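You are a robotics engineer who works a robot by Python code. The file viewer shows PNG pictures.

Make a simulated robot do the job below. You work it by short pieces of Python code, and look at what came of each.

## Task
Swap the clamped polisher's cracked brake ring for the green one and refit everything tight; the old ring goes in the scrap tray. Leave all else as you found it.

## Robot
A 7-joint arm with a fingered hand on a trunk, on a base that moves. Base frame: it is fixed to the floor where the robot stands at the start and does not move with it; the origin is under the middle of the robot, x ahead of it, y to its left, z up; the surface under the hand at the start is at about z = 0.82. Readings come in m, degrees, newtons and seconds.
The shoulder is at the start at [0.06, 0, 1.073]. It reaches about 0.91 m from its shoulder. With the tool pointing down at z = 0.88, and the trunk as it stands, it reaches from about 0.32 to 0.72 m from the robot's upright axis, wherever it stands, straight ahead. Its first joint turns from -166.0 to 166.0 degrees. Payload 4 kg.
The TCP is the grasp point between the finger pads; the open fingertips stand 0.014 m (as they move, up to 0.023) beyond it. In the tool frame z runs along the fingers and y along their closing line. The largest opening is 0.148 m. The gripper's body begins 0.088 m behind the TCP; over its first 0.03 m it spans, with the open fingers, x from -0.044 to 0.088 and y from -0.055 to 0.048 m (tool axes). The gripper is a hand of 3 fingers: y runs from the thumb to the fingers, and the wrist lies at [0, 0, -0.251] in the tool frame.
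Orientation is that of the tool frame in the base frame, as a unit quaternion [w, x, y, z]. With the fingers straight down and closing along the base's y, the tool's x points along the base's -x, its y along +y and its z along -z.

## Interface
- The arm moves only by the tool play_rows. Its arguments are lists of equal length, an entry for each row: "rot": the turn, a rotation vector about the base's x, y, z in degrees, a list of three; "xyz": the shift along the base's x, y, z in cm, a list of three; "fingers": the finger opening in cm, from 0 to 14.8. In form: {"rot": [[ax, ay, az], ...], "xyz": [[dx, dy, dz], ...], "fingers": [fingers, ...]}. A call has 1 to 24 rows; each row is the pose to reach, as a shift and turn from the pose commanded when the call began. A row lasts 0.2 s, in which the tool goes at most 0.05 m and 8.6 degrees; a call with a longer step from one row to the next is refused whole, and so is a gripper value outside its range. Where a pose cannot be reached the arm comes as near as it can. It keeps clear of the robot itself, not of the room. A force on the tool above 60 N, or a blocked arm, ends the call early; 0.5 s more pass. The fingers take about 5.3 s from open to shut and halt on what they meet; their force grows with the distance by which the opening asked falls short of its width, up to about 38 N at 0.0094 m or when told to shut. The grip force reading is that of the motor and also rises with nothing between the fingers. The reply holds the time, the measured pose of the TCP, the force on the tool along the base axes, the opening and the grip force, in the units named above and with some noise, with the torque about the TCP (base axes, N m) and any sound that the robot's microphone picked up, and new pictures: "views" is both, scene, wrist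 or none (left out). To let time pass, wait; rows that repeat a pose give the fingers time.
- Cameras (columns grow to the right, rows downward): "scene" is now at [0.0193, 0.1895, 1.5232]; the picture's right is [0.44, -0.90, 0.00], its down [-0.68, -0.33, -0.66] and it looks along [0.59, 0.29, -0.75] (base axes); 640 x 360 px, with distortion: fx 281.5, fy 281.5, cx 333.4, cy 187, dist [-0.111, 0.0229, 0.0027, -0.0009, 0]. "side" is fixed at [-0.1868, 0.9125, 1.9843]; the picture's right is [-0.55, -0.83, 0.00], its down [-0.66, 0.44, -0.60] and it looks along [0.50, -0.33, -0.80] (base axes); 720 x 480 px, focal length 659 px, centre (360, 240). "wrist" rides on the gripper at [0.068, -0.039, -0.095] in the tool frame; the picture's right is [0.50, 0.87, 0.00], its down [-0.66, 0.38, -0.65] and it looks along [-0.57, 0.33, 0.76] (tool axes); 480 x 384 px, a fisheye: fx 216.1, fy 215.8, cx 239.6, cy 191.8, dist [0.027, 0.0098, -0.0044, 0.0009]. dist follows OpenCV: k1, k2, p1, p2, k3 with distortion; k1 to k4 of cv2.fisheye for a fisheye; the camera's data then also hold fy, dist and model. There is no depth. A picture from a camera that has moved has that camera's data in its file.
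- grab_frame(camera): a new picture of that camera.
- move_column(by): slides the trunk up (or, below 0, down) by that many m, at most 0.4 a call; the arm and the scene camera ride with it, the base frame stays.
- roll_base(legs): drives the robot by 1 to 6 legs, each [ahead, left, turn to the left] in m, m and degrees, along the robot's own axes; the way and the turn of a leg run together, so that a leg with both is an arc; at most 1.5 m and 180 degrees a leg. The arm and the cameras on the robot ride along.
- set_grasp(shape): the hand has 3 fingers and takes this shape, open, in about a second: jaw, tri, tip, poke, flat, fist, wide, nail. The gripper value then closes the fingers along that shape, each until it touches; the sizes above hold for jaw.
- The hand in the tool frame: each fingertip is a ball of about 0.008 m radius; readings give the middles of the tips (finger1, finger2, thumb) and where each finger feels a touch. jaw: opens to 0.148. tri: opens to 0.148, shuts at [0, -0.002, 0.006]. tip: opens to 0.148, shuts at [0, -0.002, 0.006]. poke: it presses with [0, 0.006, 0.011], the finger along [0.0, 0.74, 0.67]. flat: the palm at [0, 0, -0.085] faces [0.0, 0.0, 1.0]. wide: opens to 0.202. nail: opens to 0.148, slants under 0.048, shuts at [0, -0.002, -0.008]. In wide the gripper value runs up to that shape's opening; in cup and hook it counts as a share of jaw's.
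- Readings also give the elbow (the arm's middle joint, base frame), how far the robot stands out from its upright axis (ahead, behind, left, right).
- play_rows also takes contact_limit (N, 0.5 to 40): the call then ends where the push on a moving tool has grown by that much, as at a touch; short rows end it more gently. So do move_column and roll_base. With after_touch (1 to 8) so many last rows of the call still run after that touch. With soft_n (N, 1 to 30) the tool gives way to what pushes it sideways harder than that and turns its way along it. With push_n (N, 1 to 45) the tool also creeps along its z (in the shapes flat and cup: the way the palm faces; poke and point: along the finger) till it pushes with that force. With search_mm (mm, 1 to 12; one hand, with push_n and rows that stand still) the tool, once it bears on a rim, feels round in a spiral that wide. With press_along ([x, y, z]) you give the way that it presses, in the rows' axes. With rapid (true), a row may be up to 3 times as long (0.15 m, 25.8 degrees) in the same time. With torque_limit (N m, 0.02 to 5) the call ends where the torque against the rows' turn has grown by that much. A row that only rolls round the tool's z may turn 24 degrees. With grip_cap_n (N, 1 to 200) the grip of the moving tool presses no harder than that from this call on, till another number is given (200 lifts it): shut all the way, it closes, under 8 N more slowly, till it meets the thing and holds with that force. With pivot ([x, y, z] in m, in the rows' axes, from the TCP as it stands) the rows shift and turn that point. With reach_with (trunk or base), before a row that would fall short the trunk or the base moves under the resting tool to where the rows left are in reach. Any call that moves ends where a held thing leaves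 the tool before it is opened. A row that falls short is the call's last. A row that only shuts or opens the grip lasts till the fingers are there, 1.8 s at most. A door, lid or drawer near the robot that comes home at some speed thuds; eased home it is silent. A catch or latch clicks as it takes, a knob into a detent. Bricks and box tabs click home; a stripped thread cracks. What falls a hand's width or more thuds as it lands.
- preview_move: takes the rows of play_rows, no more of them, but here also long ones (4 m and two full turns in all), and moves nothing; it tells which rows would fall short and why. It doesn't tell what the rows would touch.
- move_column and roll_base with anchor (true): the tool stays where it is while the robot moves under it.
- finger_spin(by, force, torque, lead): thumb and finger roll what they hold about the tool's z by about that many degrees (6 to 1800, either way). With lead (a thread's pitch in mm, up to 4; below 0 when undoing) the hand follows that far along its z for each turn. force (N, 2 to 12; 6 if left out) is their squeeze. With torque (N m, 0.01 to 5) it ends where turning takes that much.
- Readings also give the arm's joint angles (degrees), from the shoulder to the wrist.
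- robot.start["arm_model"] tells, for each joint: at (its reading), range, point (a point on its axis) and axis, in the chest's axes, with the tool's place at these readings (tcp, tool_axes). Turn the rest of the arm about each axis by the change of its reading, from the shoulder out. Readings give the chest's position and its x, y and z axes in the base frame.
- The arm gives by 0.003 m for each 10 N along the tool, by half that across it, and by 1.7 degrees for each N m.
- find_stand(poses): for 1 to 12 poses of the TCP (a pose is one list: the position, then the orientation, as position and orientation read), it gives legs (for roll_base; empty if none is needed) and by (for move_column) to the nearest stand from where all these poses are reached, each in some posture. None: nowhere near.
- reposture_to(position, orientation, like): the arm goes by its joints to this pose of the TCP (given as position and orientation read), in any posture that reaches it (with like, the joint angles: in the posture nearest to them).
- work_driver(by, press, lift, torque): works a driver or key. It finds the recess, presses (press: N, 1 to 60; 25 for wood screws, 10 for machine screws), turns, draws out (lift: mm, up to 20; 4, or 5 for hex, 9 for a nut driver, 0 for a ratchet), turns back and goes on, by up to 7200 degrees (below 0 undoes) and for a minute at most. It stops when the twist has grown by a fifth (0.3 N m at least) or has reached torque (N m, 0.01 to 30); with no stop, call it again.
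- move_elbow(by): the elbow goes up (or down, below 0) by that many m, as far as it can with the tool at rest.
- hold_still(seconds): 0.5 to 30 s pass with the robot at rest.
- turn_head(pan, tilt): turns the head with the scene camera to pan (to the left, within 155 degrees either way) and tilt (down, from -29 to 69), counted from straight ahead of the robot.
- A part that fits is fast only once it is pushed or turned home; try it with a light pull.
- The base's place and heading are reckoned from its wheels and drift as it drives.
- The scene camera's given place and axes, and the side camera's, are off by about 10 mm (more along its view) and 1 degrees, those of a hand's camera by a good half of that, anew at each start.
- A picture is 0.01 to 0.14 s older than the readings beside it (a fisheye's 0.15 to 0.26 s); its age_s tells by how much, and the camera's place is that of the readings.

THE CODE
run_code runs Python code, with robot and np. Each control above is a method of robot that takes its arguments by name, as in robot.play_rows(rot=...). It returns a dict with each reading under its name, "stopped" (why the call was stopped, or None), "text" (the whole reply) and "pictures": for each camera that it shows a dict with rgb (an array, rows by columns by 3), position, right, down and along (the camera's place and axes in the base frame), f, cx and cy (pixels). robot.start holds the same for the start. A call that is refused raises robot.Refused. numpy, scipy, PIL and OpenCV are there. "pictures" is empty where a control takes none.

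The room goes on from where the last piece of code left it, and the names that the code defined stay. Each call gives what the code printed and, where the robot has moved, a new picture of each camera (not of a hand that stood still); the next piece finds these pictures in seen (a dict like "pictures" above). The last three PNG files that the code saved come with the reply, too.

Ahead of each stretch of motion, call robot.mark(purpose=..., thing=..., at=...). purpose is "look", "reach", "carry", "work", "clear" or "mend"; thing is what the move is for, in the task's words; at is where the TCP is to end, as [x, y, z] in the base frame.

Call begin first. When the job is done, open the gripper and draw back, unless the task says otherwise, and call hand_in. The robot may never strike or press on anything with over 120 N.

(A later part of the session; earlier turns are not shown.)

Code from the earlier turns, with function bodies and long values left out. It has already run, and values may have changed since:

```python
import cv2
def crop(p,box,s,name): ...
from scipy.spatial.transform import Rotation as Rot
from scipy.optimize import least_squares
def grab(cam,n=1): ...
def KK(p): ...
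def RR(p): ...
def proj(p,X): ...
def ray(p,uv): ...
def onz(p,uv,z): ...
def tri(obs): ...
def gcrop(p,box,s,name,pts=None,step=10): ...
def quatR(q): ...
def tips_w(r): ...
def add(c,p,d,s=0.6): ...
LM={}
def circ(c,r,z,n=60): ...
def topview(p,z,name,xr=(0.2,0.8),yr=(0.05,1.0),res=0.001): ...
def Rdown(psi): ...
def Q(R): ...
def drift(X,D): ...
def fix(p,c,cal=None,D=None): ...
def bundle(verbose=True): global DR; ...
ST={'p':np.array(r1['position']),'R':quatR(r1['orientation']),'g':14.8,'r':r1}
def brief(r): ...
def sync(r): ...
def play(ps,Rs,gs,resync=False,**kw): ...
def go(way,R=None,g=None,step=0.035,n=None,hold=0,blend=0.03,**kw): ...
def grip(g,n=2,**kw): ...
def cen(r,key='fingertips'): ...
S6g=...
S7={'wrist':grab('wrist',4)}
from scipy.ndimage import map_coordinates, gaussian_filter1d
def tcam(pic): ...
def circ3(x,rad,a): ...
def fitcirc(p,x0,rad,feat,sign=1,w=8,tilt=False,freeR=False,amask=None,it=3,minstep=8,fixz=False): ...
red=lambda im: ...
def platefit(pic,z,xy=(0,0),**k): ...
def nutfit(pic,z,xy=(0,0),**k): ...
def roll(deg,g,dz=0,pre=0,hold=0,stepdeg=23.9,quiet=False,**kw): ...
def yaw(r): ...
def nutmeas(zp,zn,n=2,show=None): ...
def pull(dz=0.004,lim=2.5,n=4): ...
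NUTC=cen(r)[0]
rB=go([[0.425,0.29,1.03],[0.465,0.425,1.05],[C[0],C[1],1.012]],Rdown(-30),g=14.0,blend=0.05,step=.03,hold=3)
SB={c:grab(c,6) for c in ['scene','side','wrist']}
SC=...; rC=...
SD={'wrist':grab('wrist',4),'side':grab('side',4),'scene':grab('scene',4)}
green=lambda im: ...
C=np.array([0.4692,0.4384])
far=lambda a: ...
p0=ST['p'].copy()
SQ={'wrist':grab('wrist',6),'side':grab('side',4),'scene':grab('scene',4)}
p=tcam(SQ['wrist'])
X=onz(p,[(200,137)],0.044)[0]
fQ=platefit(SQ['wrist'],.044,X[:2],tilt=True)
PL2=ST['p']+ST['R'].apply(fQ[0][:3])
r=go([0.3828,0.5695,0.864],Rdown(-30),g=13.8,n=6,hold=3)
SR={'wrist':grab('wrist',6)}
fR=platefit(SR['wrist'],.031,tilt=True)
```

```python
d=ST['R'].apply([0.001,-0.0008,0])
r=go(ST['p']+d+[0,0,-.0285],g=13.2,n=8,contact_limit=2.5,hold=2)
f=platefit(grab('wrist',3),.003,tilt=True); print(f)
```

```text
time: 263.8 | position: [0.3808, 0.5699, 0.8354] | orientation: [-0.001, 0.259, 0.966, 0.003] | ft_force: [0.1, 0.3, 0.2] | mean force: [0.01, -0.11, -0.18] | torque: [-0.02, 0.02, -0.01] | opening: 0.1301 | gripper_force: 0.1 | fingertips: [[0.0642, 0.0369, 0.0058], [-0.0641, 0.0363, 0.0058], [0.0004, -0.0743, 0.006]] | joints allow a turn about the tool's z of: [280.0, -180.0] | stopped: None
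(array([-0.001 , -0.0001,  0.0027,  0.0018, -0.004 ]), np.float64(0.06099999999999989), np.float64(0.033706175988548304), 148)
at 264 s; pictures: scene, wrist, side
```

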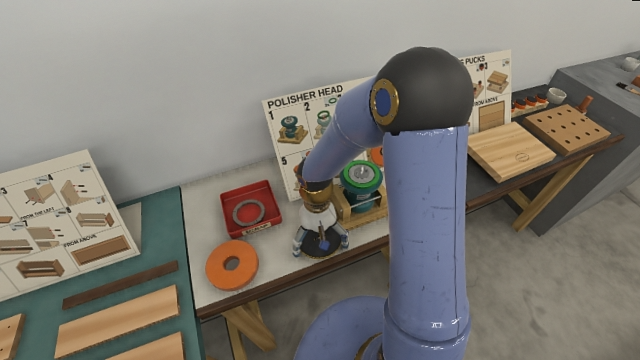

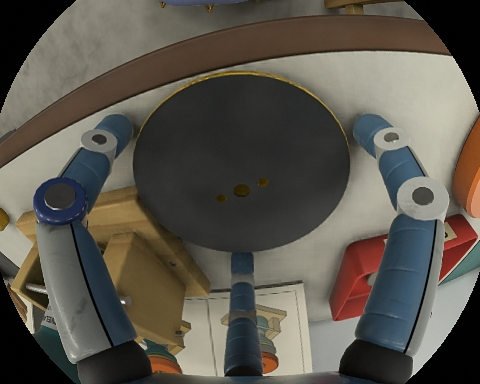

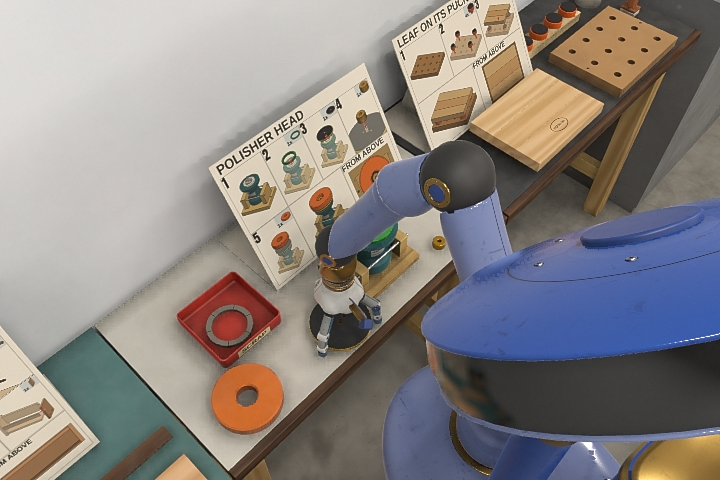

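```python
r=grip(11.0,3,grip_cap_n=16); print(cen(r))
f=platefit(grab('wrist',2),.003,tilt=True); print(f)
assert f[0][2]<0.0045 and r['opening']<0.12
robot.mark(purpose="carry",thing="backing plate",at=[C[0],C[1],0.981])
r=go(ST['p']+[-.001,.005,.025],n=6,hold=1)
SS={'wrist':grab('wrist',6)}; rS=r
fS=platefit(SS['wrist'],.003,tilt=True); print(fS)
def holes(pic,f):
    p=tcam(pic); im=pic['rgb'].astype(float); w=im[...,0]-im[...,2]
    g=np.arange(-.02,.0201,.0002); Xg,Yg=np.meshgrid(g,g)
    X=Rot.from_rotvec([f[3],f[4],0]).apply(np.c_[Xg.ravel(),Yg.ravel(),0*Xg.ravel()])+f[:3]
    W=map_coordinates(w,proj(p,X)[:,::-1].T,order=1).reshape(Xg.shape)
    n,lab,st,ce=cv2.connectedComponentsWithStats((W>22).astype(np.uint8))
    ce=np.array([ce[i]*.0002-.02 for i in range(1,n) if st[i,4]>200]); dia=[round(2*np.sqrt(st[i,4]/np.pi)*.2,1) for i in range(1,n) if st[i,4]>200]
    o=ce[np.linalg.norm(ce,axis=1)>.008]; d=o[1]-o[0]
    return np.degrees(np.arctan2(d[1],d[0]))%180,ce,dia
print('now',holes(SS['wrist'],fS[0]),yaw(rS))
for nm,S,rr,z in [('B',SB,rB,.033),('C',SC,rC,.004),('D',SD,rC,.004)]:
    print(nm,holes(S['wrist'],platefit(S['wrist'],z,tilt=True)[0]),yaw(rr))
```

```text
time: 265.2 | position: [0.3809, 0.5698, 0.8355] | orientation: [-0.002, 0.259, 0.966, 0.001] | ft_force: [0.1, -0.2, 0.2] | mean force: [0.04, -0.17, 0.01] | torque: [-0.02, 0.01, 0.05] | opening: 0.1181 | gripper_force: 15.9 | fingertips: [[0.0571, 0.0339, 0.0062], [-0.0584, 0.0337, 0.0064], [0.0, -0.0675, 0.0068]] | touch: [[0.0522, 0.0304, 0.0067], [-0.0543, 0.0301, 0.0058], [0.0014, -0.0633, 0.0052]] | joints allow a turn about the tool's z of: [280.0, -180.0] | stopped: None
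(array([0.3812, 0.5692, 0.829 ]), array([-0.0006, -0.0004,  0.0065]), np.float64(0.06711225972435683))
(array([-0.0005, -0.0011,  0.0028,  0.002 , -0.0022]), np.float64(0.06099999999999982), np.float64(0.05121716663589965), 136)
time: 267.0 | position: [0.3801, 0.5748, 0.8607] | orientation: [-0.002, 0.26, 0.966, 0.002] | ft_force: [0.1, -0.1, -1.1] | torque: [-0.04, 0.0, 0.0] | opening: 0.118 | gripper_force: 15.9 | fingertips: [[0.0571, 0.0339, 0.0062], [-0.0584, 0.0337, 0.0064], [0.0, -0.0675, 0.0068]] | touch: [[0.0523, 0.0307, 0.0058], [-0.0541, 0.0288, 0.006], [0.0009, -0.0635, 0.0046]] | joints allow a turn about the tool's z of: [280.0, -180.0] | stopped: None
(array([-0.0005, -0.0011,  0.0029,  0.0009, -0.0025]), np.float64(0.06099999999999983), np.float64(0.03777408491975383), 138)
now (np.float64(34.73410395401755), array([[-0.0107, -0.0074],
       [ 0.0002,  0.    ],
       [ 0.0104,  0.0072]]), [np.float64(4.9), np.float64(8.4), np.float64(6.3)]) -30.12886402809648
B (np.float64(47.5595239982157), array([[-0.0089, -0.0091],
       [ 0.0084,  0.0098]]), [np.float64(5.8), np.float64(5.7)]) -30.01730050952187
C (np.float64(47.01716460189477), array([[-0.0089, -0.0091],
       [ 0.0085,  0.0095]]), [np.float64(5.8), np.float64(5.7)]) -30.127940883663303
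D (np.float64(47.66293518362609), array([[-0.0086, -0.0093],
       [ 0.0002,  0.0001],
       [ 0.0085,  0.0094]]), [np.float64(6.1), np.float64(9.1), np.float64(6.2)]) -30.127940883663303
at 267 s; pictures: scene, wrist, side
```

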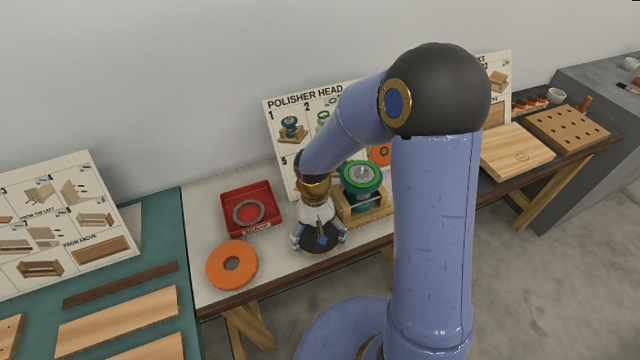

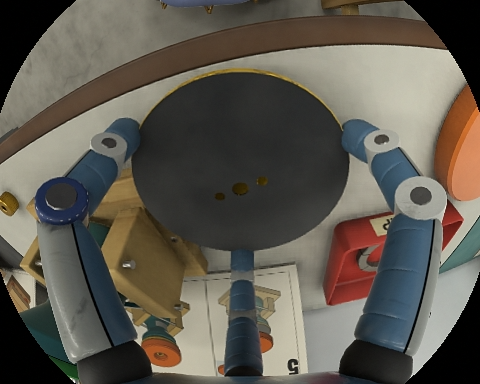

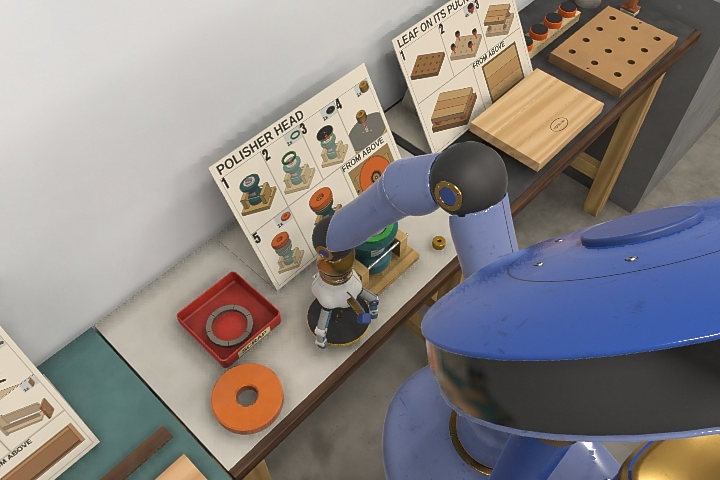

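```python
A=np.array([0.4696,0.4398])
p0=ST['p'].copy()
r=go([[p0[0],p0[1],1.045],[A[0]-.005,A[1]+.01,1.055],[A[0],A[1],1.035],[A[0],A[1],1.011]],Rdown(-42.8),blend=0.045,n=20,hold=3)
SU={'wrist':grab('wrist',6),'side':grab('side',4)}; rU=r
fU=platefit(SU['wrist'],.003,tilt=True); print(fU,holes(SU['wrist'],fU[0]))
# hand localisation against a reference picture in which the spindle axis is known
def handmask(pic,rad,z):
    im=pic['rgb'].astype(int); m=np.zeros(im.shape[:2],np.uint8)
    p=tcam(pic)
    for zz in (z,z+.02): cv2.fillPoly(m,[proj(p,circ((0,0),rad,zz)).astype(np.int32)],1)
    for poly in ([(35,384),(35,180),(90,108),(125,105),(150,140),(105,200),(155,384)],[(445,384),(448,180),(392,108),(355,105),(332,140),(378,200),(335,384)],[(222,384),(226,240),(260,240),(266,384)]):
        cv2.fillPoly(m,[np.array(poly,np.int32)],1)
    m[im.sum(2)<12]=1; m[365:]=1
    return cv2.dilate(m,np.ones((7,7),np.uint8))
cn=np.cross(LM['cTL']-LM['cBR'],LM['cTR']-LM['cBL']); cn/=np.linalg.norm(cn); cp=np.mean([LM[k] for k in ['cTL','cTR','cBL','cBR']],0)+[-.002,0,.004]
def makeref(pic,f,psi,rad,z):
    # world frame here: spindle axis at AX, plate top at 0.978
    R=Rdown(psi)*Rot.from_rotvec([f[3],f[4],0]).inv(); t=AX-R.apply(f[:3])
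    p=tcam(pic); g=cv2.cvtColor(pic['rgb'],cv2.COLOR_RGB2GRAY); m=handmask(pic,rad,z)
    uv=cv2.goodFeaturesToTrack(g,400,.01,5,mask=(1-cv2.dilate(m,np.ones((7,7),np.uint8)))).reshape(-1,2)
    D=R.apply(ray(p,uv)); o=t+R.apply(p['position']); out=[]
    eu=LM['cBL']-LM['cBR']; W=np.linalg.norm(eu); eu/=W
    for u,d in zip(uv,D):
        X=o+d*((cp-o)@cn)/(d@cn)
        if (X-o)@d>0 and abs((X-cp)@eu)<W/2+.004 and 0.826<X[2]<1.085: out.append((u,X,cn)); continue
        if d[2]<0:
            X=o+d*(0.8925-o[2])/d[2]; n2=np.array([.977,.212]); e2=np.array([-.212,.977]); a=(X[:2]-AX[:2])@n2; b=(X[:2]-AX[:2])@e2
            if -.06<a<.05 and .045<abs(b)<.08: out.append((u,X,np.array([0,0,1.]))); continue
            X=o+d*(0.83-o[2])/d[2]; a=(X[:2]-AX[:2])@n2; b=(X[:2]-AX[:2])@e2
            if -.085<a<-.05 and abs(b)<.1: out.append((u,X,np.array([0,0,1.]))); continue
            X=o+d*(0.836-o[2])/d[2]
            if np.linalg.norm(X[:2]-NUTC[:2])<.022: out.append((u,X,np.array([0,0,1.])))
    return dict(pic=pic,R=R,t=t,pts=out,g=g.astype(np.float32))
def locate(ref,pic,R,t,rad=.064,z=.003,show=None):
    p=tcam(pic); g=cv2.cvtColor(pic['rgb'],cv2.COLOR_RGB2GRAY).astype(np.float32); m=handmask(pic,rad,z)
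    for it,S in enumerate([8,3]):
        M=[]
        for u,X,n in ref['pts']:
            c=proj(p,R.inv().apply(X-t))[0]; ci=np.round(c).astype(int); h=6
            if not(h+S<ci[0]<479-h-S and h+S<ci[1]<383-h-S) or m[ci[1]-3:ci[1]+4,ci[0]-3:ci[0]+4].any(): continue
            gx,gy=np.meshgrid(np.arange(-h,h+1),np.arange(-h,h+1)); D=R.apply(ray(p,np.c_[gx.ravel(),gy.ravel()]+ci)); o=t+R.apply(p['position'])
            Y=o+D*(((X-o)@n)/(D@n))[:,None]; ur=proj(p,ref['R'].inv().apply(Y-ref['t']))
            T=map_coordinates(ref['g'],ur[:,::-1].T,order=1).reshape(gx.shape).astype(np.float32)
            sc=cv2.matchTemplate(g[ci[1]-h-S:ci[1]+h+S+1,ci[0]-h-S:ci[0]+h+S+1],T,cv2.TM_CCOEFF_NORMED)
            j,i=np.unravel_index(sc.argmax(),sc.shape)
            if sc.max()<.85 or i in(0,2*S) or j in (0,2*S): continue
            sub=lambda a,b,c_:.5*(a-c_)/(a-2*b+c_)
            M.append((X,c+[i-S+sub(*sc[j,i-1:i+2]),j-S+sub(*sc[j-1:j+2,i])]))
        Xs=np.array([a for a,b in M]); U=np.array([b for a,b in M])
        f=lambda x:(proj(p,(Rot.from_rotvec(x[3:])*R).inv().apply(Xs-t-x[:3]))-U).ravel()
        so=least_squares(f,np.zeros(6),loss='soft_l1',f_scale=.3,x_scale=.001); R=Rot.from_rotvec(so.x[3:])*R; t=t+so.x[:3]
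    if show: gcrop(p,(0,0,480,384),2.5,show,pts=U,step=40)
    print('n',len(M),'res %.2f'%np.median(np.abs(so.fun)),'t',t,'yaw/tilt',(R*Rdown(0).inv()).as_euler('zyx',degrees=True))
    return R,t
AX=np.array([0.4692,0.4387,0.978])
refB=makeref(SB['wrist'],platefit(SB['wrist'],.033,tilt=True)[0],-30,.064,.0325)
refC=makeref(SC['wrist'],platefit(SC['wrist'],.004,tilt=True)[0],-30,.064,.004)
R,t=locate(refB,SC['wrist'],Rdown(-30),np.array(rC['position'])); print('check C',t+R.apply([0.0003,-0.0022,0.0042])-AX)
for ref in (refB,refC):
    R,t=locate(ref,SU['wrist'],Rdown(-42.8),np.array(rU['position']),show='a.png'); print('plate - axis',t+R.apply(fU[0][:3])-AX)
```

```text
time: 271.7 | position: [0.4719, 0.4424, 1.0094] | orientation: [0.002, 0.365, 0.931, 0.004] | ft_force: [1.1, -0.6, -0.9] | mean force: [0.14, -0.18, -1.42] | torque: [0.02, 0.02, 0.02] | opening: 0.118 | gripper_force: 15.8 | fingertips: [[0.0571, 0.0339, 0.0062], [-0.0575, 0.033, 0.0059], [0.0, -0.0675, 0.0068]] | touch: [[0.0518, 0.0306, 0.0067], [-0.0535, 0.0301, 0.0069], [0.0001, -0.0633, 0.005]] | joints allow a turn about the tool's z of: [230.0, -170.0] | stopped: None
(array([-0.0004, -0.0011,  0.0029,  0.0003, -0.0015]), np.float64(0.0609999999999998), np.float64(0.01319638027582331), 156) (np.float64(33.906522489034884), array([[-0.0106, -0.0069],
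       [ 0.0002, -0.0001],
       [ 0.0105,  0.0072]]), [np.float64(6.1), np.float64(8.9), np.float64(6.3)])
n 145 res 0.06 t [0.4702 0.44   0.9818] yaw/tilt [-30.0209   0.0035  -0.4011]
check C [-0.0003 -0.0005 -0.0004]
n 103 res 0.04 t [0.4699 0.4418 1.0092] yaw/tilt [-42.7307  -0.4218   0.0848]
plate - axis [0.0002 0.002  0.0283]
n 87 res 0.04 t [0.4704 0.4424 1.0095] yaw/tilt [-42.7356  -0.2228   0.101 ]
plate - axis [0.0008 0.0026 0.0286]
at 272 s; pictures: scene, wrist, side, a.png
```

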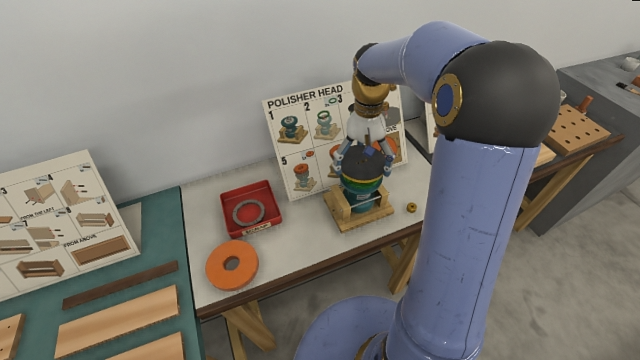

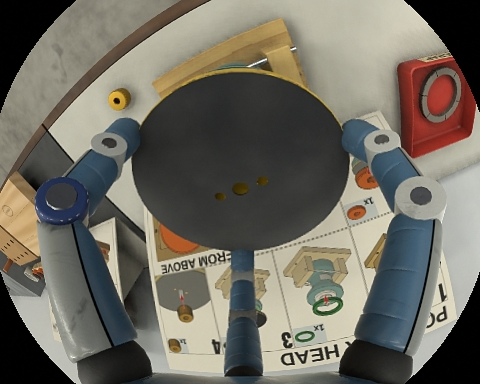

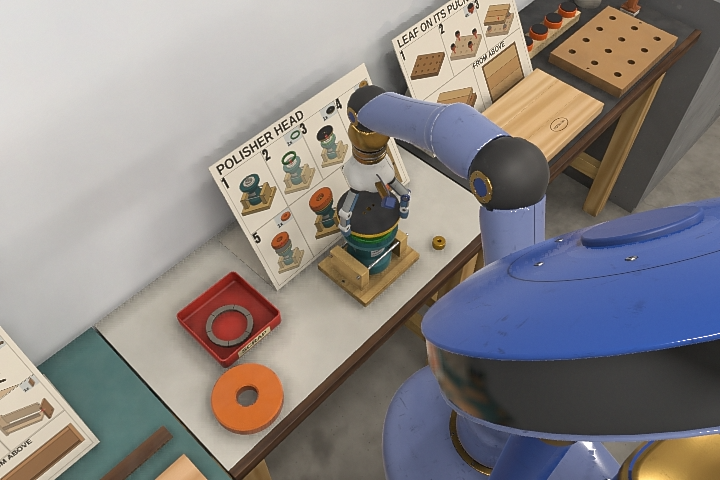

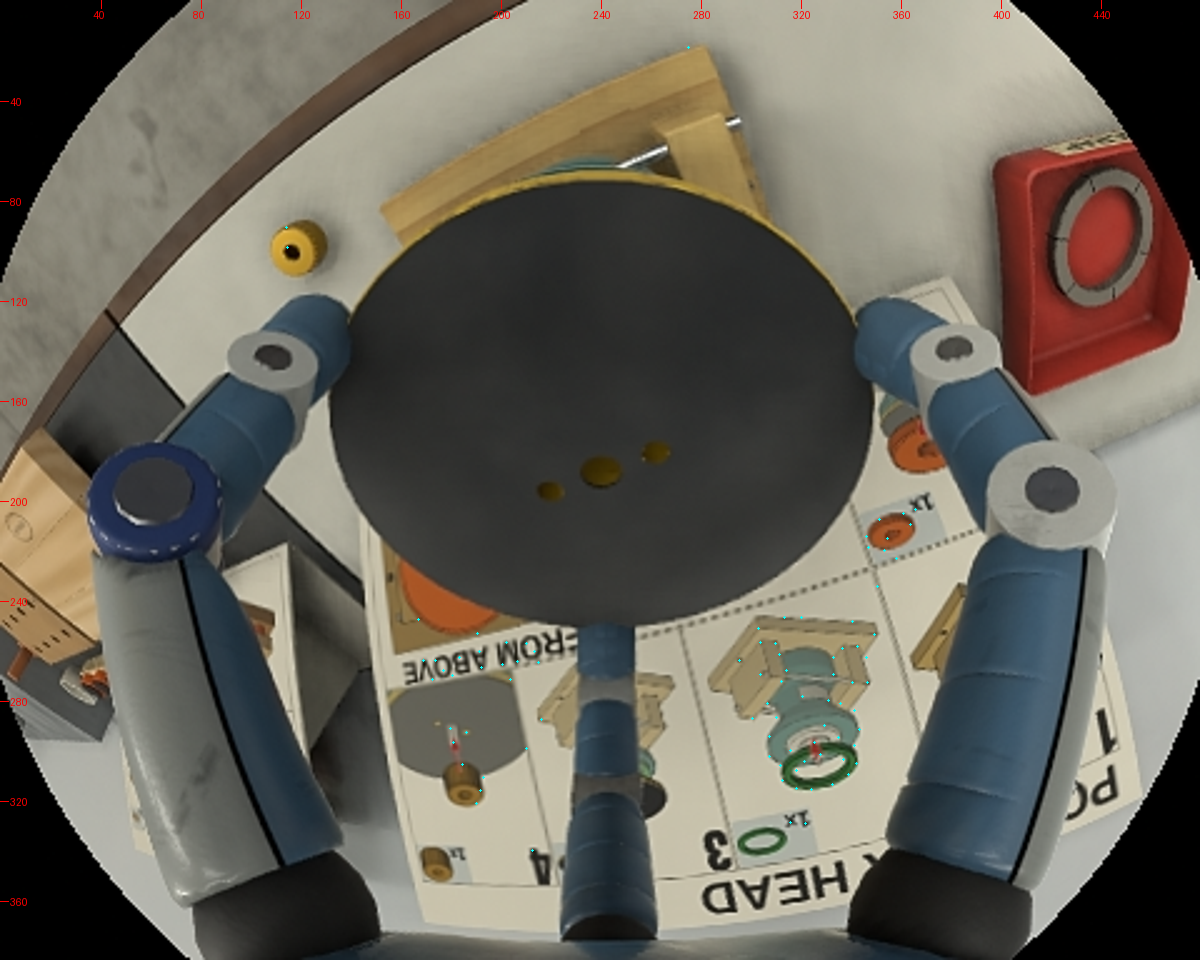

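```python
def plate_off(psi=-43.1,n=3):
    pic=grab('wrist',n); f=platefit(pic,.003,tilt=True); print('in hand',f[0]); o=[]
    for ref in (refB,refC):
        R,t=locate(ref,pic,Rdown(psi),np.array(ST['r']['position'])); o.append(t+R.apply(f[0][:3])-AX)
    print('plate-axis',o); return np.mean(o,0),pic
r=go(ST['p']+[-.0003,-.0013,-.002],Rdown(-43.1),n=2,hold=3,contact_limit=2.5)
o,pic=plate_off()
```

```text
time: 273.1 | position: [0.4688, 0.4392, 1.0086] | orientation: [0.001, 0.369, 0.929, 0.003] | ft_force: [0.6, 0.1, -1.8] | mean force: [0.37, 0.05, -1.24] | torque: [-0.01, -0.02, 0.01] | opening: 0.118 | gripper_force: 15.8 | fingertips: [[0.0571, 0.0339, 0.0062], [-0.0575, 0.033, 0.0059], [0.0, -0.0675, 0.0068]] | touch: [[0.0523, 0.0303, 0.0057], [-0.0542, 0.0298, 0.0062], [0.0014, -0.0636, 0.0053]] | joints allow a turn about the tool's z of: [230.0, -170.0] | stopped: None
in hand [-0.0004 -0.0011  0.0029  0.0001 -0.0019]
n 97 res 0.04 t [0.4687 0.4392 1.0083] yaw/tilt [-43.2758  -0.429    0.0987]
n 83 res 0.04 t [0.4693 0.4398 1.0086] yaw/tilt [-43.2955  -0.2137   0.0963]
plate-axis [array([-0.0009, -0.0006,  0.0274]), array([-0.0003,  0.    ,  0.0277])]
at 273 s; pictures: scene, wrist, side
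```

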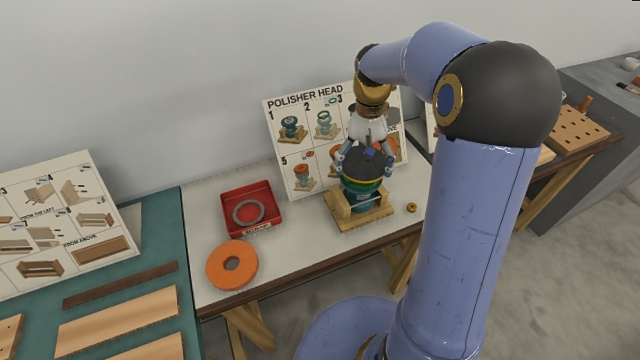

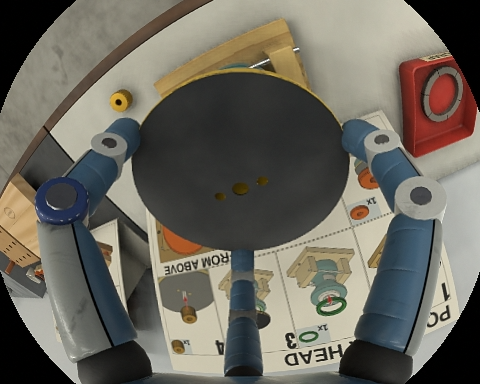

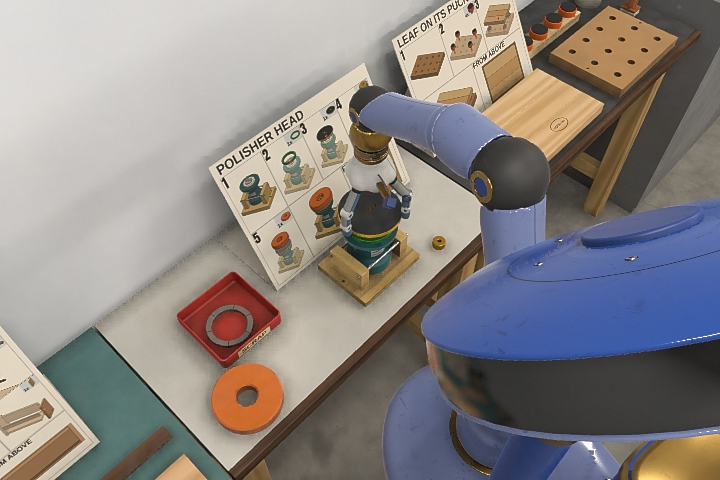

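```python
p0=ST['p']+[.0005,.0003,0]
ps=[p0+[0,0,-z] for z in [.001,.002,.003,.004,.005,.0065,.008,.010,.012,.014,.016,.018,.0195,.021,.0225,.024,.0255,.027,.0285,.0295,.0295]]
r=play(ps,[ST['R']]*len(ps),[ST['g']]*len(ps),contact_limit=4)
o,pic=plate_off()
gcrop(pic,(190,140,290,230),8,'a.png')
```

```text
time: 277.8 | position: [0.4696, 0.4402, 0.9821] | orientation: [0.001, 0.369, 0.929, 0.002] | ft_force: [0.5, -0.6, 0.3] | torque: [0.0, -0.01, -0.04] | opening: 0.1178 | gripper_force: 16.0 | fingertips: [[0.0558, 0.0327, 0.0059], [-0.0579, 0.0327, 0.0059], [0.0, -0.0675, 0.0068]] | touch: [[0.0516, 0.0307, 0.0056], [-0.0546, 0.0298, 0.0063], [0.0007, -0.0631, 0.0056]] | joints allow a turn about the tool's z of: [270.0, -170.0] | stopped: None
in hand [-0.0005 -0.0009  0.0028  0.0018 -0.0016]
n 82 res 0.06 t [0.469  0.4399 0.9806] yaw/tilt [-43.2417  -0.3575   0.0496]
n 74 res 0.04 t [0.4693 0.4406 0.9809] yaw/tilt [-43.2585  -0.1675   0.0582]
plate-axis [array([-0.0005,  0.0002, -0.0003]), array([-0.0002,  0.0009,  0.0001])]
at 278 s; pictures: scene, wrist, side, a.png
```

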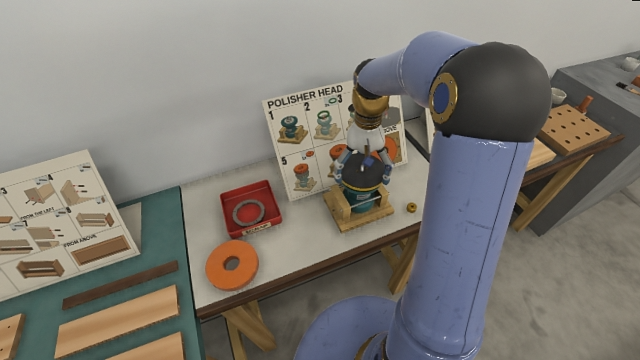

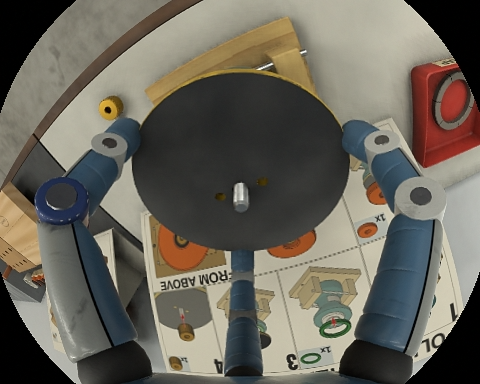

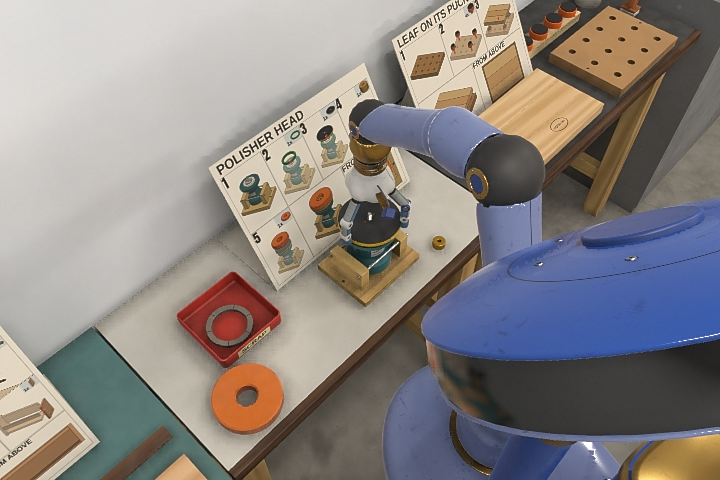

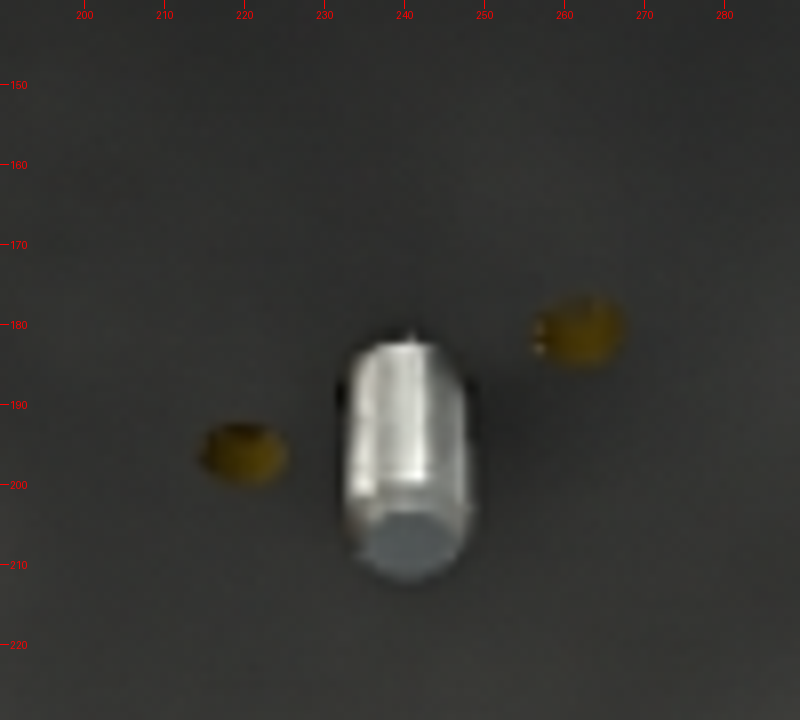

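```python
robot.mark(purpose="work",thing="backing plate",at=[A[0],A[1],0.98])
r=go(ST['p']+[0,0,-.0018],n=2,hold=2)
o,pic=plate_off()
robot.mark(purpose="clear",thing="backing plate",at=[A[0],A[1],1.03])
p0=ST['p']+[0,0,.0018]
r=play([p0,p0,p0+[0,0,.008],p0+[0,0,.025],p0+[0,0,.05]],[ST['R']]*5,[11.0]+[13.8]*4)
robot.mark(purpose="reach",thing="brass nut",at=[NUTC[0],NUTC[1],0.836])
r=go([[0.464,0.425,1.045],[0.428,0.295,1.04],[NUTC[0],NUTC[1],0.95],[NUTC[0],NUTC[1],0.866]],Rdown(-30),g=4.4,blend=0.04,n=18,hold=3)
SV={'wrist':grab('wrist',4)}; rV=r
g_=fitcirc(tcam(SV['wrist']),[0,0,.028],0.0137,lambda im:im[...,0]-im[...,2],-1,w=8,minstep=5,amask=lambda a:np.abs((a-150+180)%360-180)<100); print(g_)
gcrop(SV['wrist'],(160,100,330,250),7,'a.png',pts=proj(tcam(SV['wrist']),circ3(g_[0],g_[1],np.linspace(0,6.28,40))))
```

```text
time: 279.1 | position: [0.4696, 0.4403, 0.9817] | orientation: [0.001, 0.369, 0.929, 0.002] | ft_force: [0.7, 1.0, 4.1] | mean force: [-0.14, 0.09, 5.12] | torque: [-0.02, 0.12, -0.02] | opening: 0.1178 | gripper_force: 15.9 | fingertips: [[0.0558, 0.0327, 0.0059], [-0.0579, 0.0327, 0.0059], [0.0, -0.0675, 0.0068]] | touch: [[0.0518, 0.0307, 0.0061], [-0.0544, 0.0294, 0.0053], [0.0015, -0.0627, 0.0051]] | joints allow a turn about the tool's z of: [270.0, -170.0] | stopped: None
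in hand [-0.0005 -0.0009  0.0025  0.0026 -0.0004]
n 80 res 0.06 t [0.469 0.44  0.98 ] yaw/tilt [-43.2449  -0.3326   0.0195]
n 72 res 0.04 t [0.4694 0.4409 0.9803] yaw/tilt [-43.3323  -0.1383   0.0158]
plate-axis [array([-0.0004,  0.0002, -0.0006]), array([-0.0001,  0.0012, -0.0002])]
time: 281.6 | position: [0.4692, 0.44, 1.0289] | orientation: [0.002, 0.369, 0.93, 0.003] | ft_force: [0.0, 0.4, 0.0] | torque: [0.04, -0.01, 0.0] | opening: 0.1383 | gripper_force: 0.1 | fingertips: [[0.0656, 0.0393, 0.0062], [-0.0668, 0.0393, 0.0065], [0.0012, -0.0766, 0.0063]] | joints allow a turn about the tool's z of: [230.0, -170.0] | stopped: None
time: 285.9 | position: [0.4247, 0.2853, 0.8672] | orientation: [0.001, 0.261, 0.965, 0.002] | ft_force: [-0.4, -0.3, 0.0] | mean force: [0.13, 0.11, -0.01] | torque: [0.02, 0.0, -0.01] | opening: 0.0441 | gripper_force: 0.0 | fingertips: [[0.0258, 0.0148, 0.0062], [-0.0263, 0.0152, 0.0064], [0.0001, -0.0302, 0.0062]] | joints allow a turn about the tool's z of: [310.0, -130.0] | stopped: None
(array([-0.0004, -0.001 ,  0.0299,  0.    , -0.    ]), np.float64(0.013700000000006984), np.float64(0.012114046979386861), 99)
at 286 s; pictures: scene, wrist, side, a.png
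```

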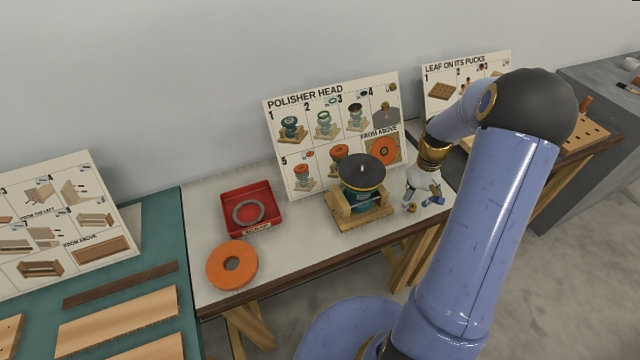

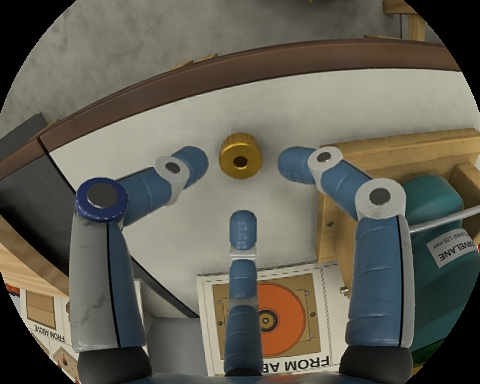

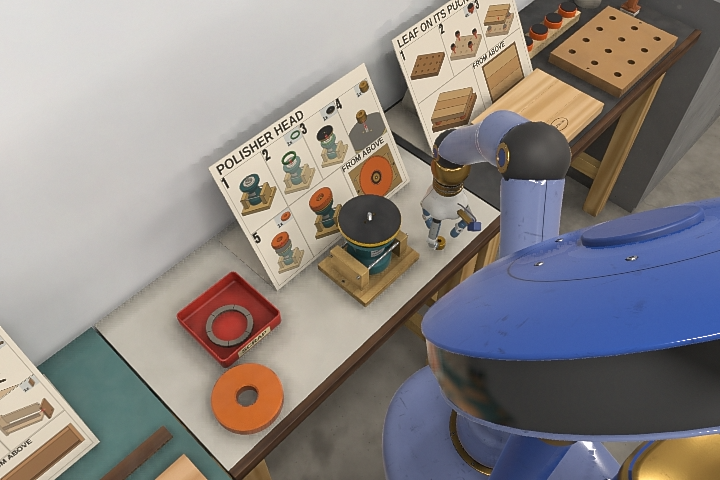

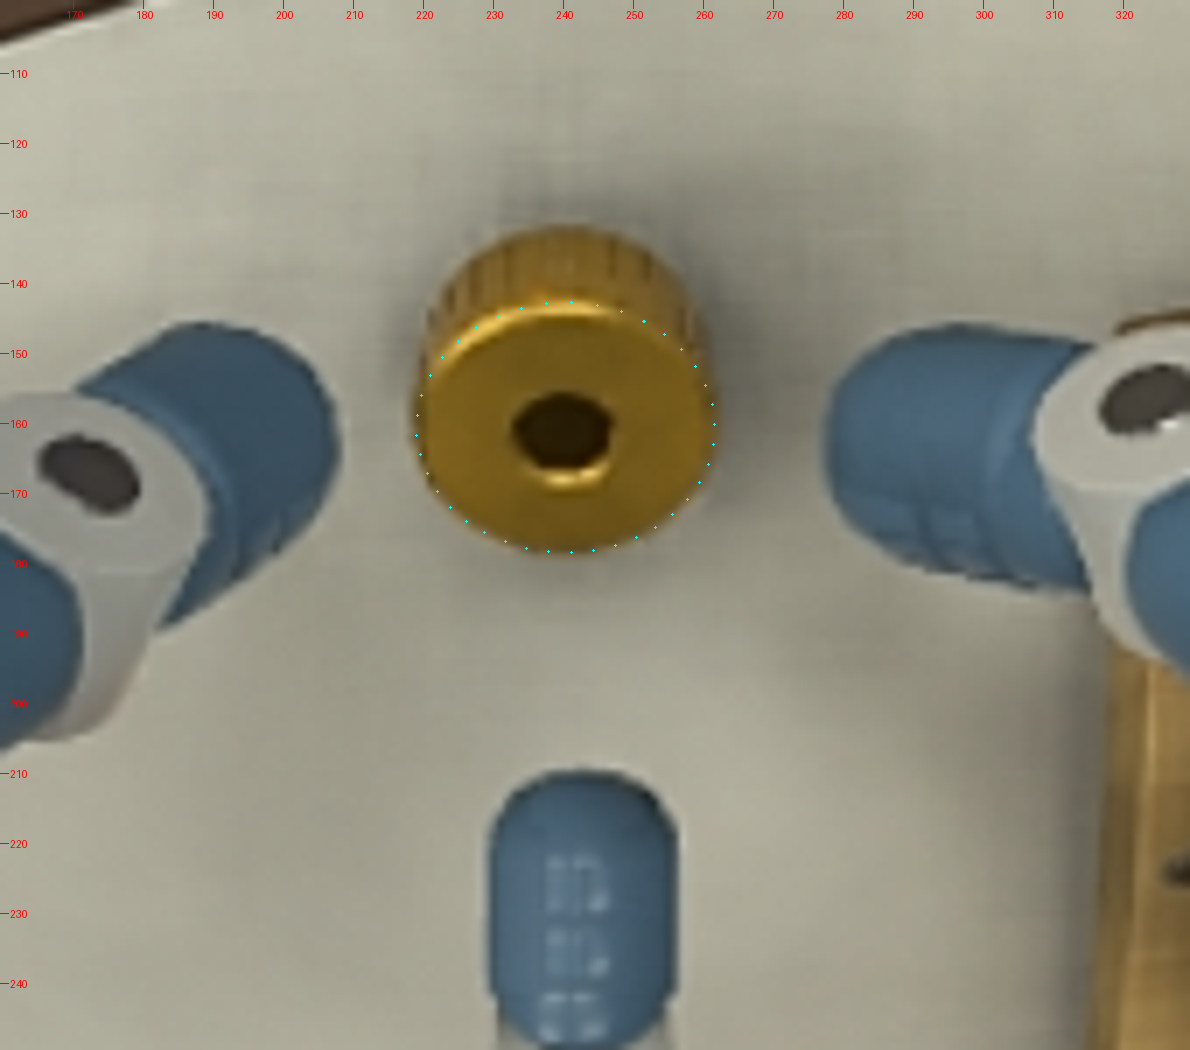

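```python
def nutin(pic,z=-.002): return fitcirc(tcam(pic),[0,0,z],0.0137,lambda im:im[...,0]-im[...,2],-1,w=6,minstep=4,amask=lambda a:np.abs((a-150+180)%360-180)<100)[0][:3]
r=go(ST['p']+[-.0002,-.0005,-.0308],g=3.8,n=7,contact_limit=2.5,hold=1)
r=grip(2.0,2,grip_cap_n=10); print(cen(r))
nz=nutin(grab('wrist',3)); print('nut in hand',nz)
assert 'touch' in r and nz[2]<0.002 and r['opening']<0.028
robot.mark(purpose="carry",thing="brass nut",at=[AX[0],AX[1],0.998])
p0=ST['p'].copy()
r=go([p0+[0,0,.05],[0.426,0.29,1.04],[AX[0]-.004,AX[1]-.012,1.05],[AX[0],AX[1],1.03],[AX[0],AX[1],1.012]],Rdown(40),blend=0.05,n=20,hold=3)
SW={'wrist':grab('wrist',6)}; rW=r
fW=platefit(SW['wrist'],.034,tilt=True); nW=nutin(SW['wrist']); print(fW,nW)
gcrop(SW['wrist'],(160,100,330,250),7,'a.png')
for S,z in [(S6g,.0146),(S7,.0155)]: print('ref',platefit(S['wrist'],z)[0],nutin(S['wrist'],-.003))
```

```text
time: 287.7 | position: [0.4222, 0.2842, 0.8365] | orientation: [0.0, 0.261, 0.965, 0.001] | ft_force: [0.0, -0.1, -0.5] | torque: [0.01, -0.01, -0.01] | opening: 0.0368 | gripper_force: 0.1 | fingertips: [[0.0228, 0.0141, 0.0061], [-0.0234, 0.0141, 0.0058], [0.0005, -0.0271, 0.0068]] | joints allow a turn about the tool's z of: [310.0, -130.0] | stopped: None
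time: 289.0 | position: [0.423, 0.2854, 0.8359] | orientation: [0.0, 0.261, 0.965, 0.002] | ft_force: [0.7, -0.8, 0.9] | mean force: [0.21, 0.07, -0.02] | torque: [0.0, 0.01, 0.01] | opening: 0.0251 | gripper_force: 7.5 | fingertips: [[0.016, 0.0104, 0.0048], [-0.018, 0.0098, 0.0065], [0.0001, -0.0192, 0.0051]] | touch: [[0.0118, 0.0069, 0.0053], [-0.0129, 0.0057, 0.0054], [0.001, -0.0125, 0.0048]] | joints allow a turn about the tool's z of: [310.0, -130.0] | stopped: None
(array([0.4239, 0.2853, 0.8304]), array([-0.0008,  0.0004,  0.0055]), np.float64(0.019591079396307463))
nut in hand [ 0.0003  0.0001 -0.0027]
time: 293.6 | position: [0.4697, 0.4394, 1.0117] | orientation: [0.002, -0.342, 0.94, 0.0] | ft_force: [-0.1, 0.2, -0.7] | mean force: [0.16, 0.06, -1.03] | torque: [0.04, 0.01, 0.01] | opening: 0.0247 | gripper_force: 9.8 | fingertips: [[0.016, 0.0104, 0.0048], [-0.0173, 0.0097, 0.0049], [0.0001, -0.0192, 0.0051]] | touch: [[0.0105, 0.007, 0.0047], [-0.0132, 0.0061, 0.0043], [0.0011, -0.0129, 0.0056]] | joints allow a turn about the tool's z of: [320.0, -90.0] | stopped: None
(array([ 0.0006, -0.0006,  0.0331, -0.0071, -0.0004]), np.float64(0.06099999999999992), np.float64(0.038466158720381234), 123) [ 0.0003 -0.     -0.0031]
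ref [-0.0003 -0.0002  0.0146 -0.     -0.    ] [ 0.0006 -0.0007 -0.0023]
ref [ 0.0002 -0.0001  0.0155 -0.     -0.    ] [ 0.0012 -0.0009 -0.0038]
at 294 s; pictures: scene, wrist, side, a.png
```

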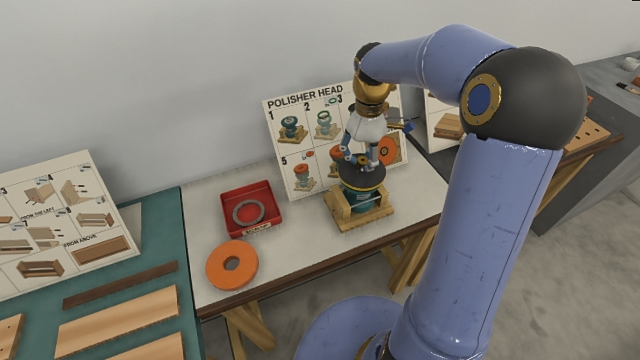

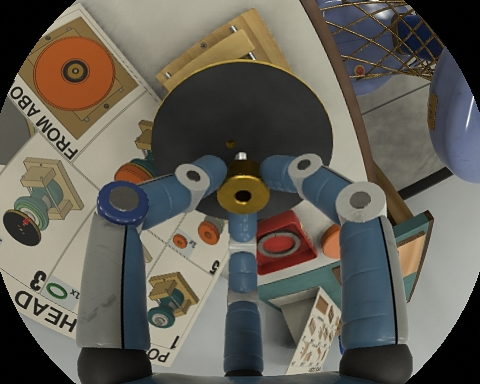

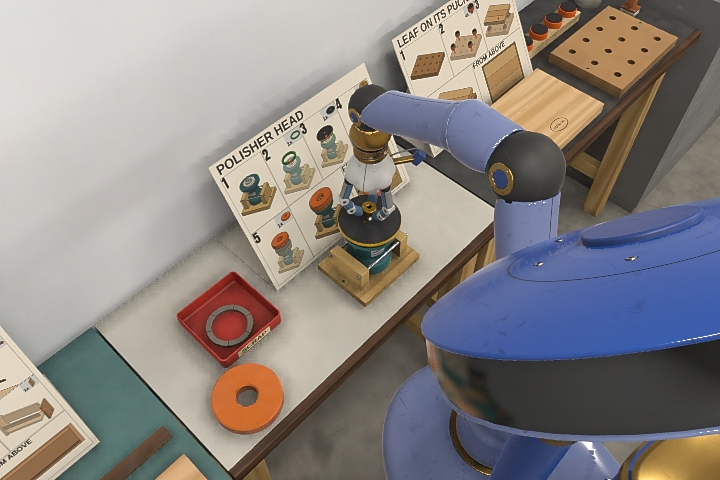

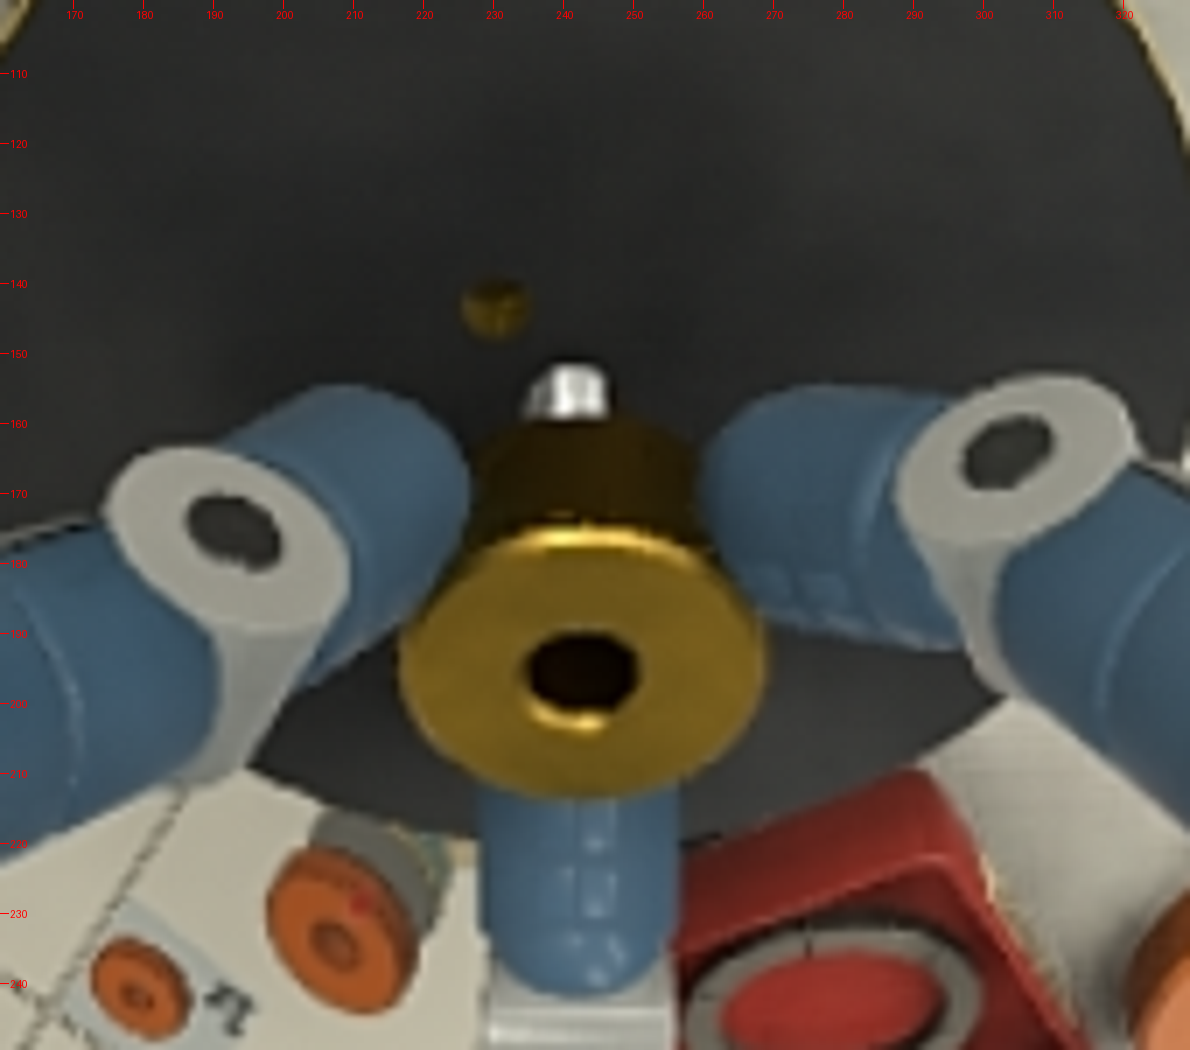

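```python
NB=np.array([.0009,-.0006,0])
def nutstate(zp,zn=-.003,show=None):
    pic=grab('wrist',3); f=platefit(pic,zp,tilt=True)[0]; nn=nutin(pic,zn)-NB
    off=ST['R'].apply([f[0]-nn[0],f[1]-nn[1],0]); print('plate',f,'nut',nn,'off',off,'h %.4f'%(f[2]-nn[2]))
    if show: gcrop(pic,(160,100,330,250),7,show)
    return f,nn,off
r=go(ST['p']+[0,-.0009,-.004],n=2,hold=2,contact_limit=2.5)
f,nn,off=nutstate(.029)
if np.linalg.norm(off)<0.0016:
    p0=ST['p']+0.6*off
    ps=[p0+[0,0,-z] for z in [.0005,.0015,.0025,.0035,.005,.0065,.008,.009,.010,.011,.012,.012,.012]]
    r=play(ps,[ST['R']]*len(ps),[2.0]*len(ps),contact_limit=3.5); ST['R']=Rdown(40)
    f,nn,off=nutstate(ST['r']['position'][2]-.9785,show='a.png')
```

```text
time: 294.6 | position: [0.4689, 0.439, 1.007] | orientation: [0.003, -0.341, 0.94, 0.0] | ft_force: [-0.8, -0.8, -1.3] | mean force: [0.39, 0.16, -0.8] | torque: [-0.01, 0.0, 0.02] | opening: 0.0247 | gripper_force: 10.1 | fingertips: [[0.016, 0.0104, 0.0048], [-0.0173, 0.0097, 0.0049], [0.0001, -0.0192, 0.0051]] | touch: [[0.0109, 0.0072, 0.0048], [-0.0133, 0.0055, 0.0044], [0.0012, -0.0136, 0.0045]] | joints allow a turn about the tool's z of: [320.0, -80.0] | stopped: None
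plate [ 0.0002  0.0002  0.0296 -0.0064  0.0012] nut [-0.0007  0.0007 -0.0029] off [-0.0004 -0.0009  0.    ] h 0.0325
time: 297.4 | position: [0.4696, 0.4381, 0.9969] | orientation: [0.002, -0.342, 0.94, 0.0] | ft_force: [0.7, -0.9, 1.1] | mean force: [0.53, -0.38, 0.76] | torque: [-0.03, -0.03, 0.02] | opening: 0.0244 | gripper_force: 10.1 | fingertips: [[0.016, 0.0091, 0.0051], [-0.018, 0.0085, 0.0053], [0.0006, -0.0185, 0.0058]] | touch: [[0.0107, 0.0071, 0.0049], [-0.0129, 0.0063, 0.0052], [0.0005, -0.0146, 0.0064]] | joints allow a turn about the tool's z of: [320.0, -80.0] | stopped: None
plate [-0.0001  0.0006  0.0187 -0.0066 -0.0009] nut [-0.0008  0.0001 -0.0033] off [-0.0008 -0.      0.    ] h 0.0219
at 297 s; pictures: scene, wrist, side, a.png
```

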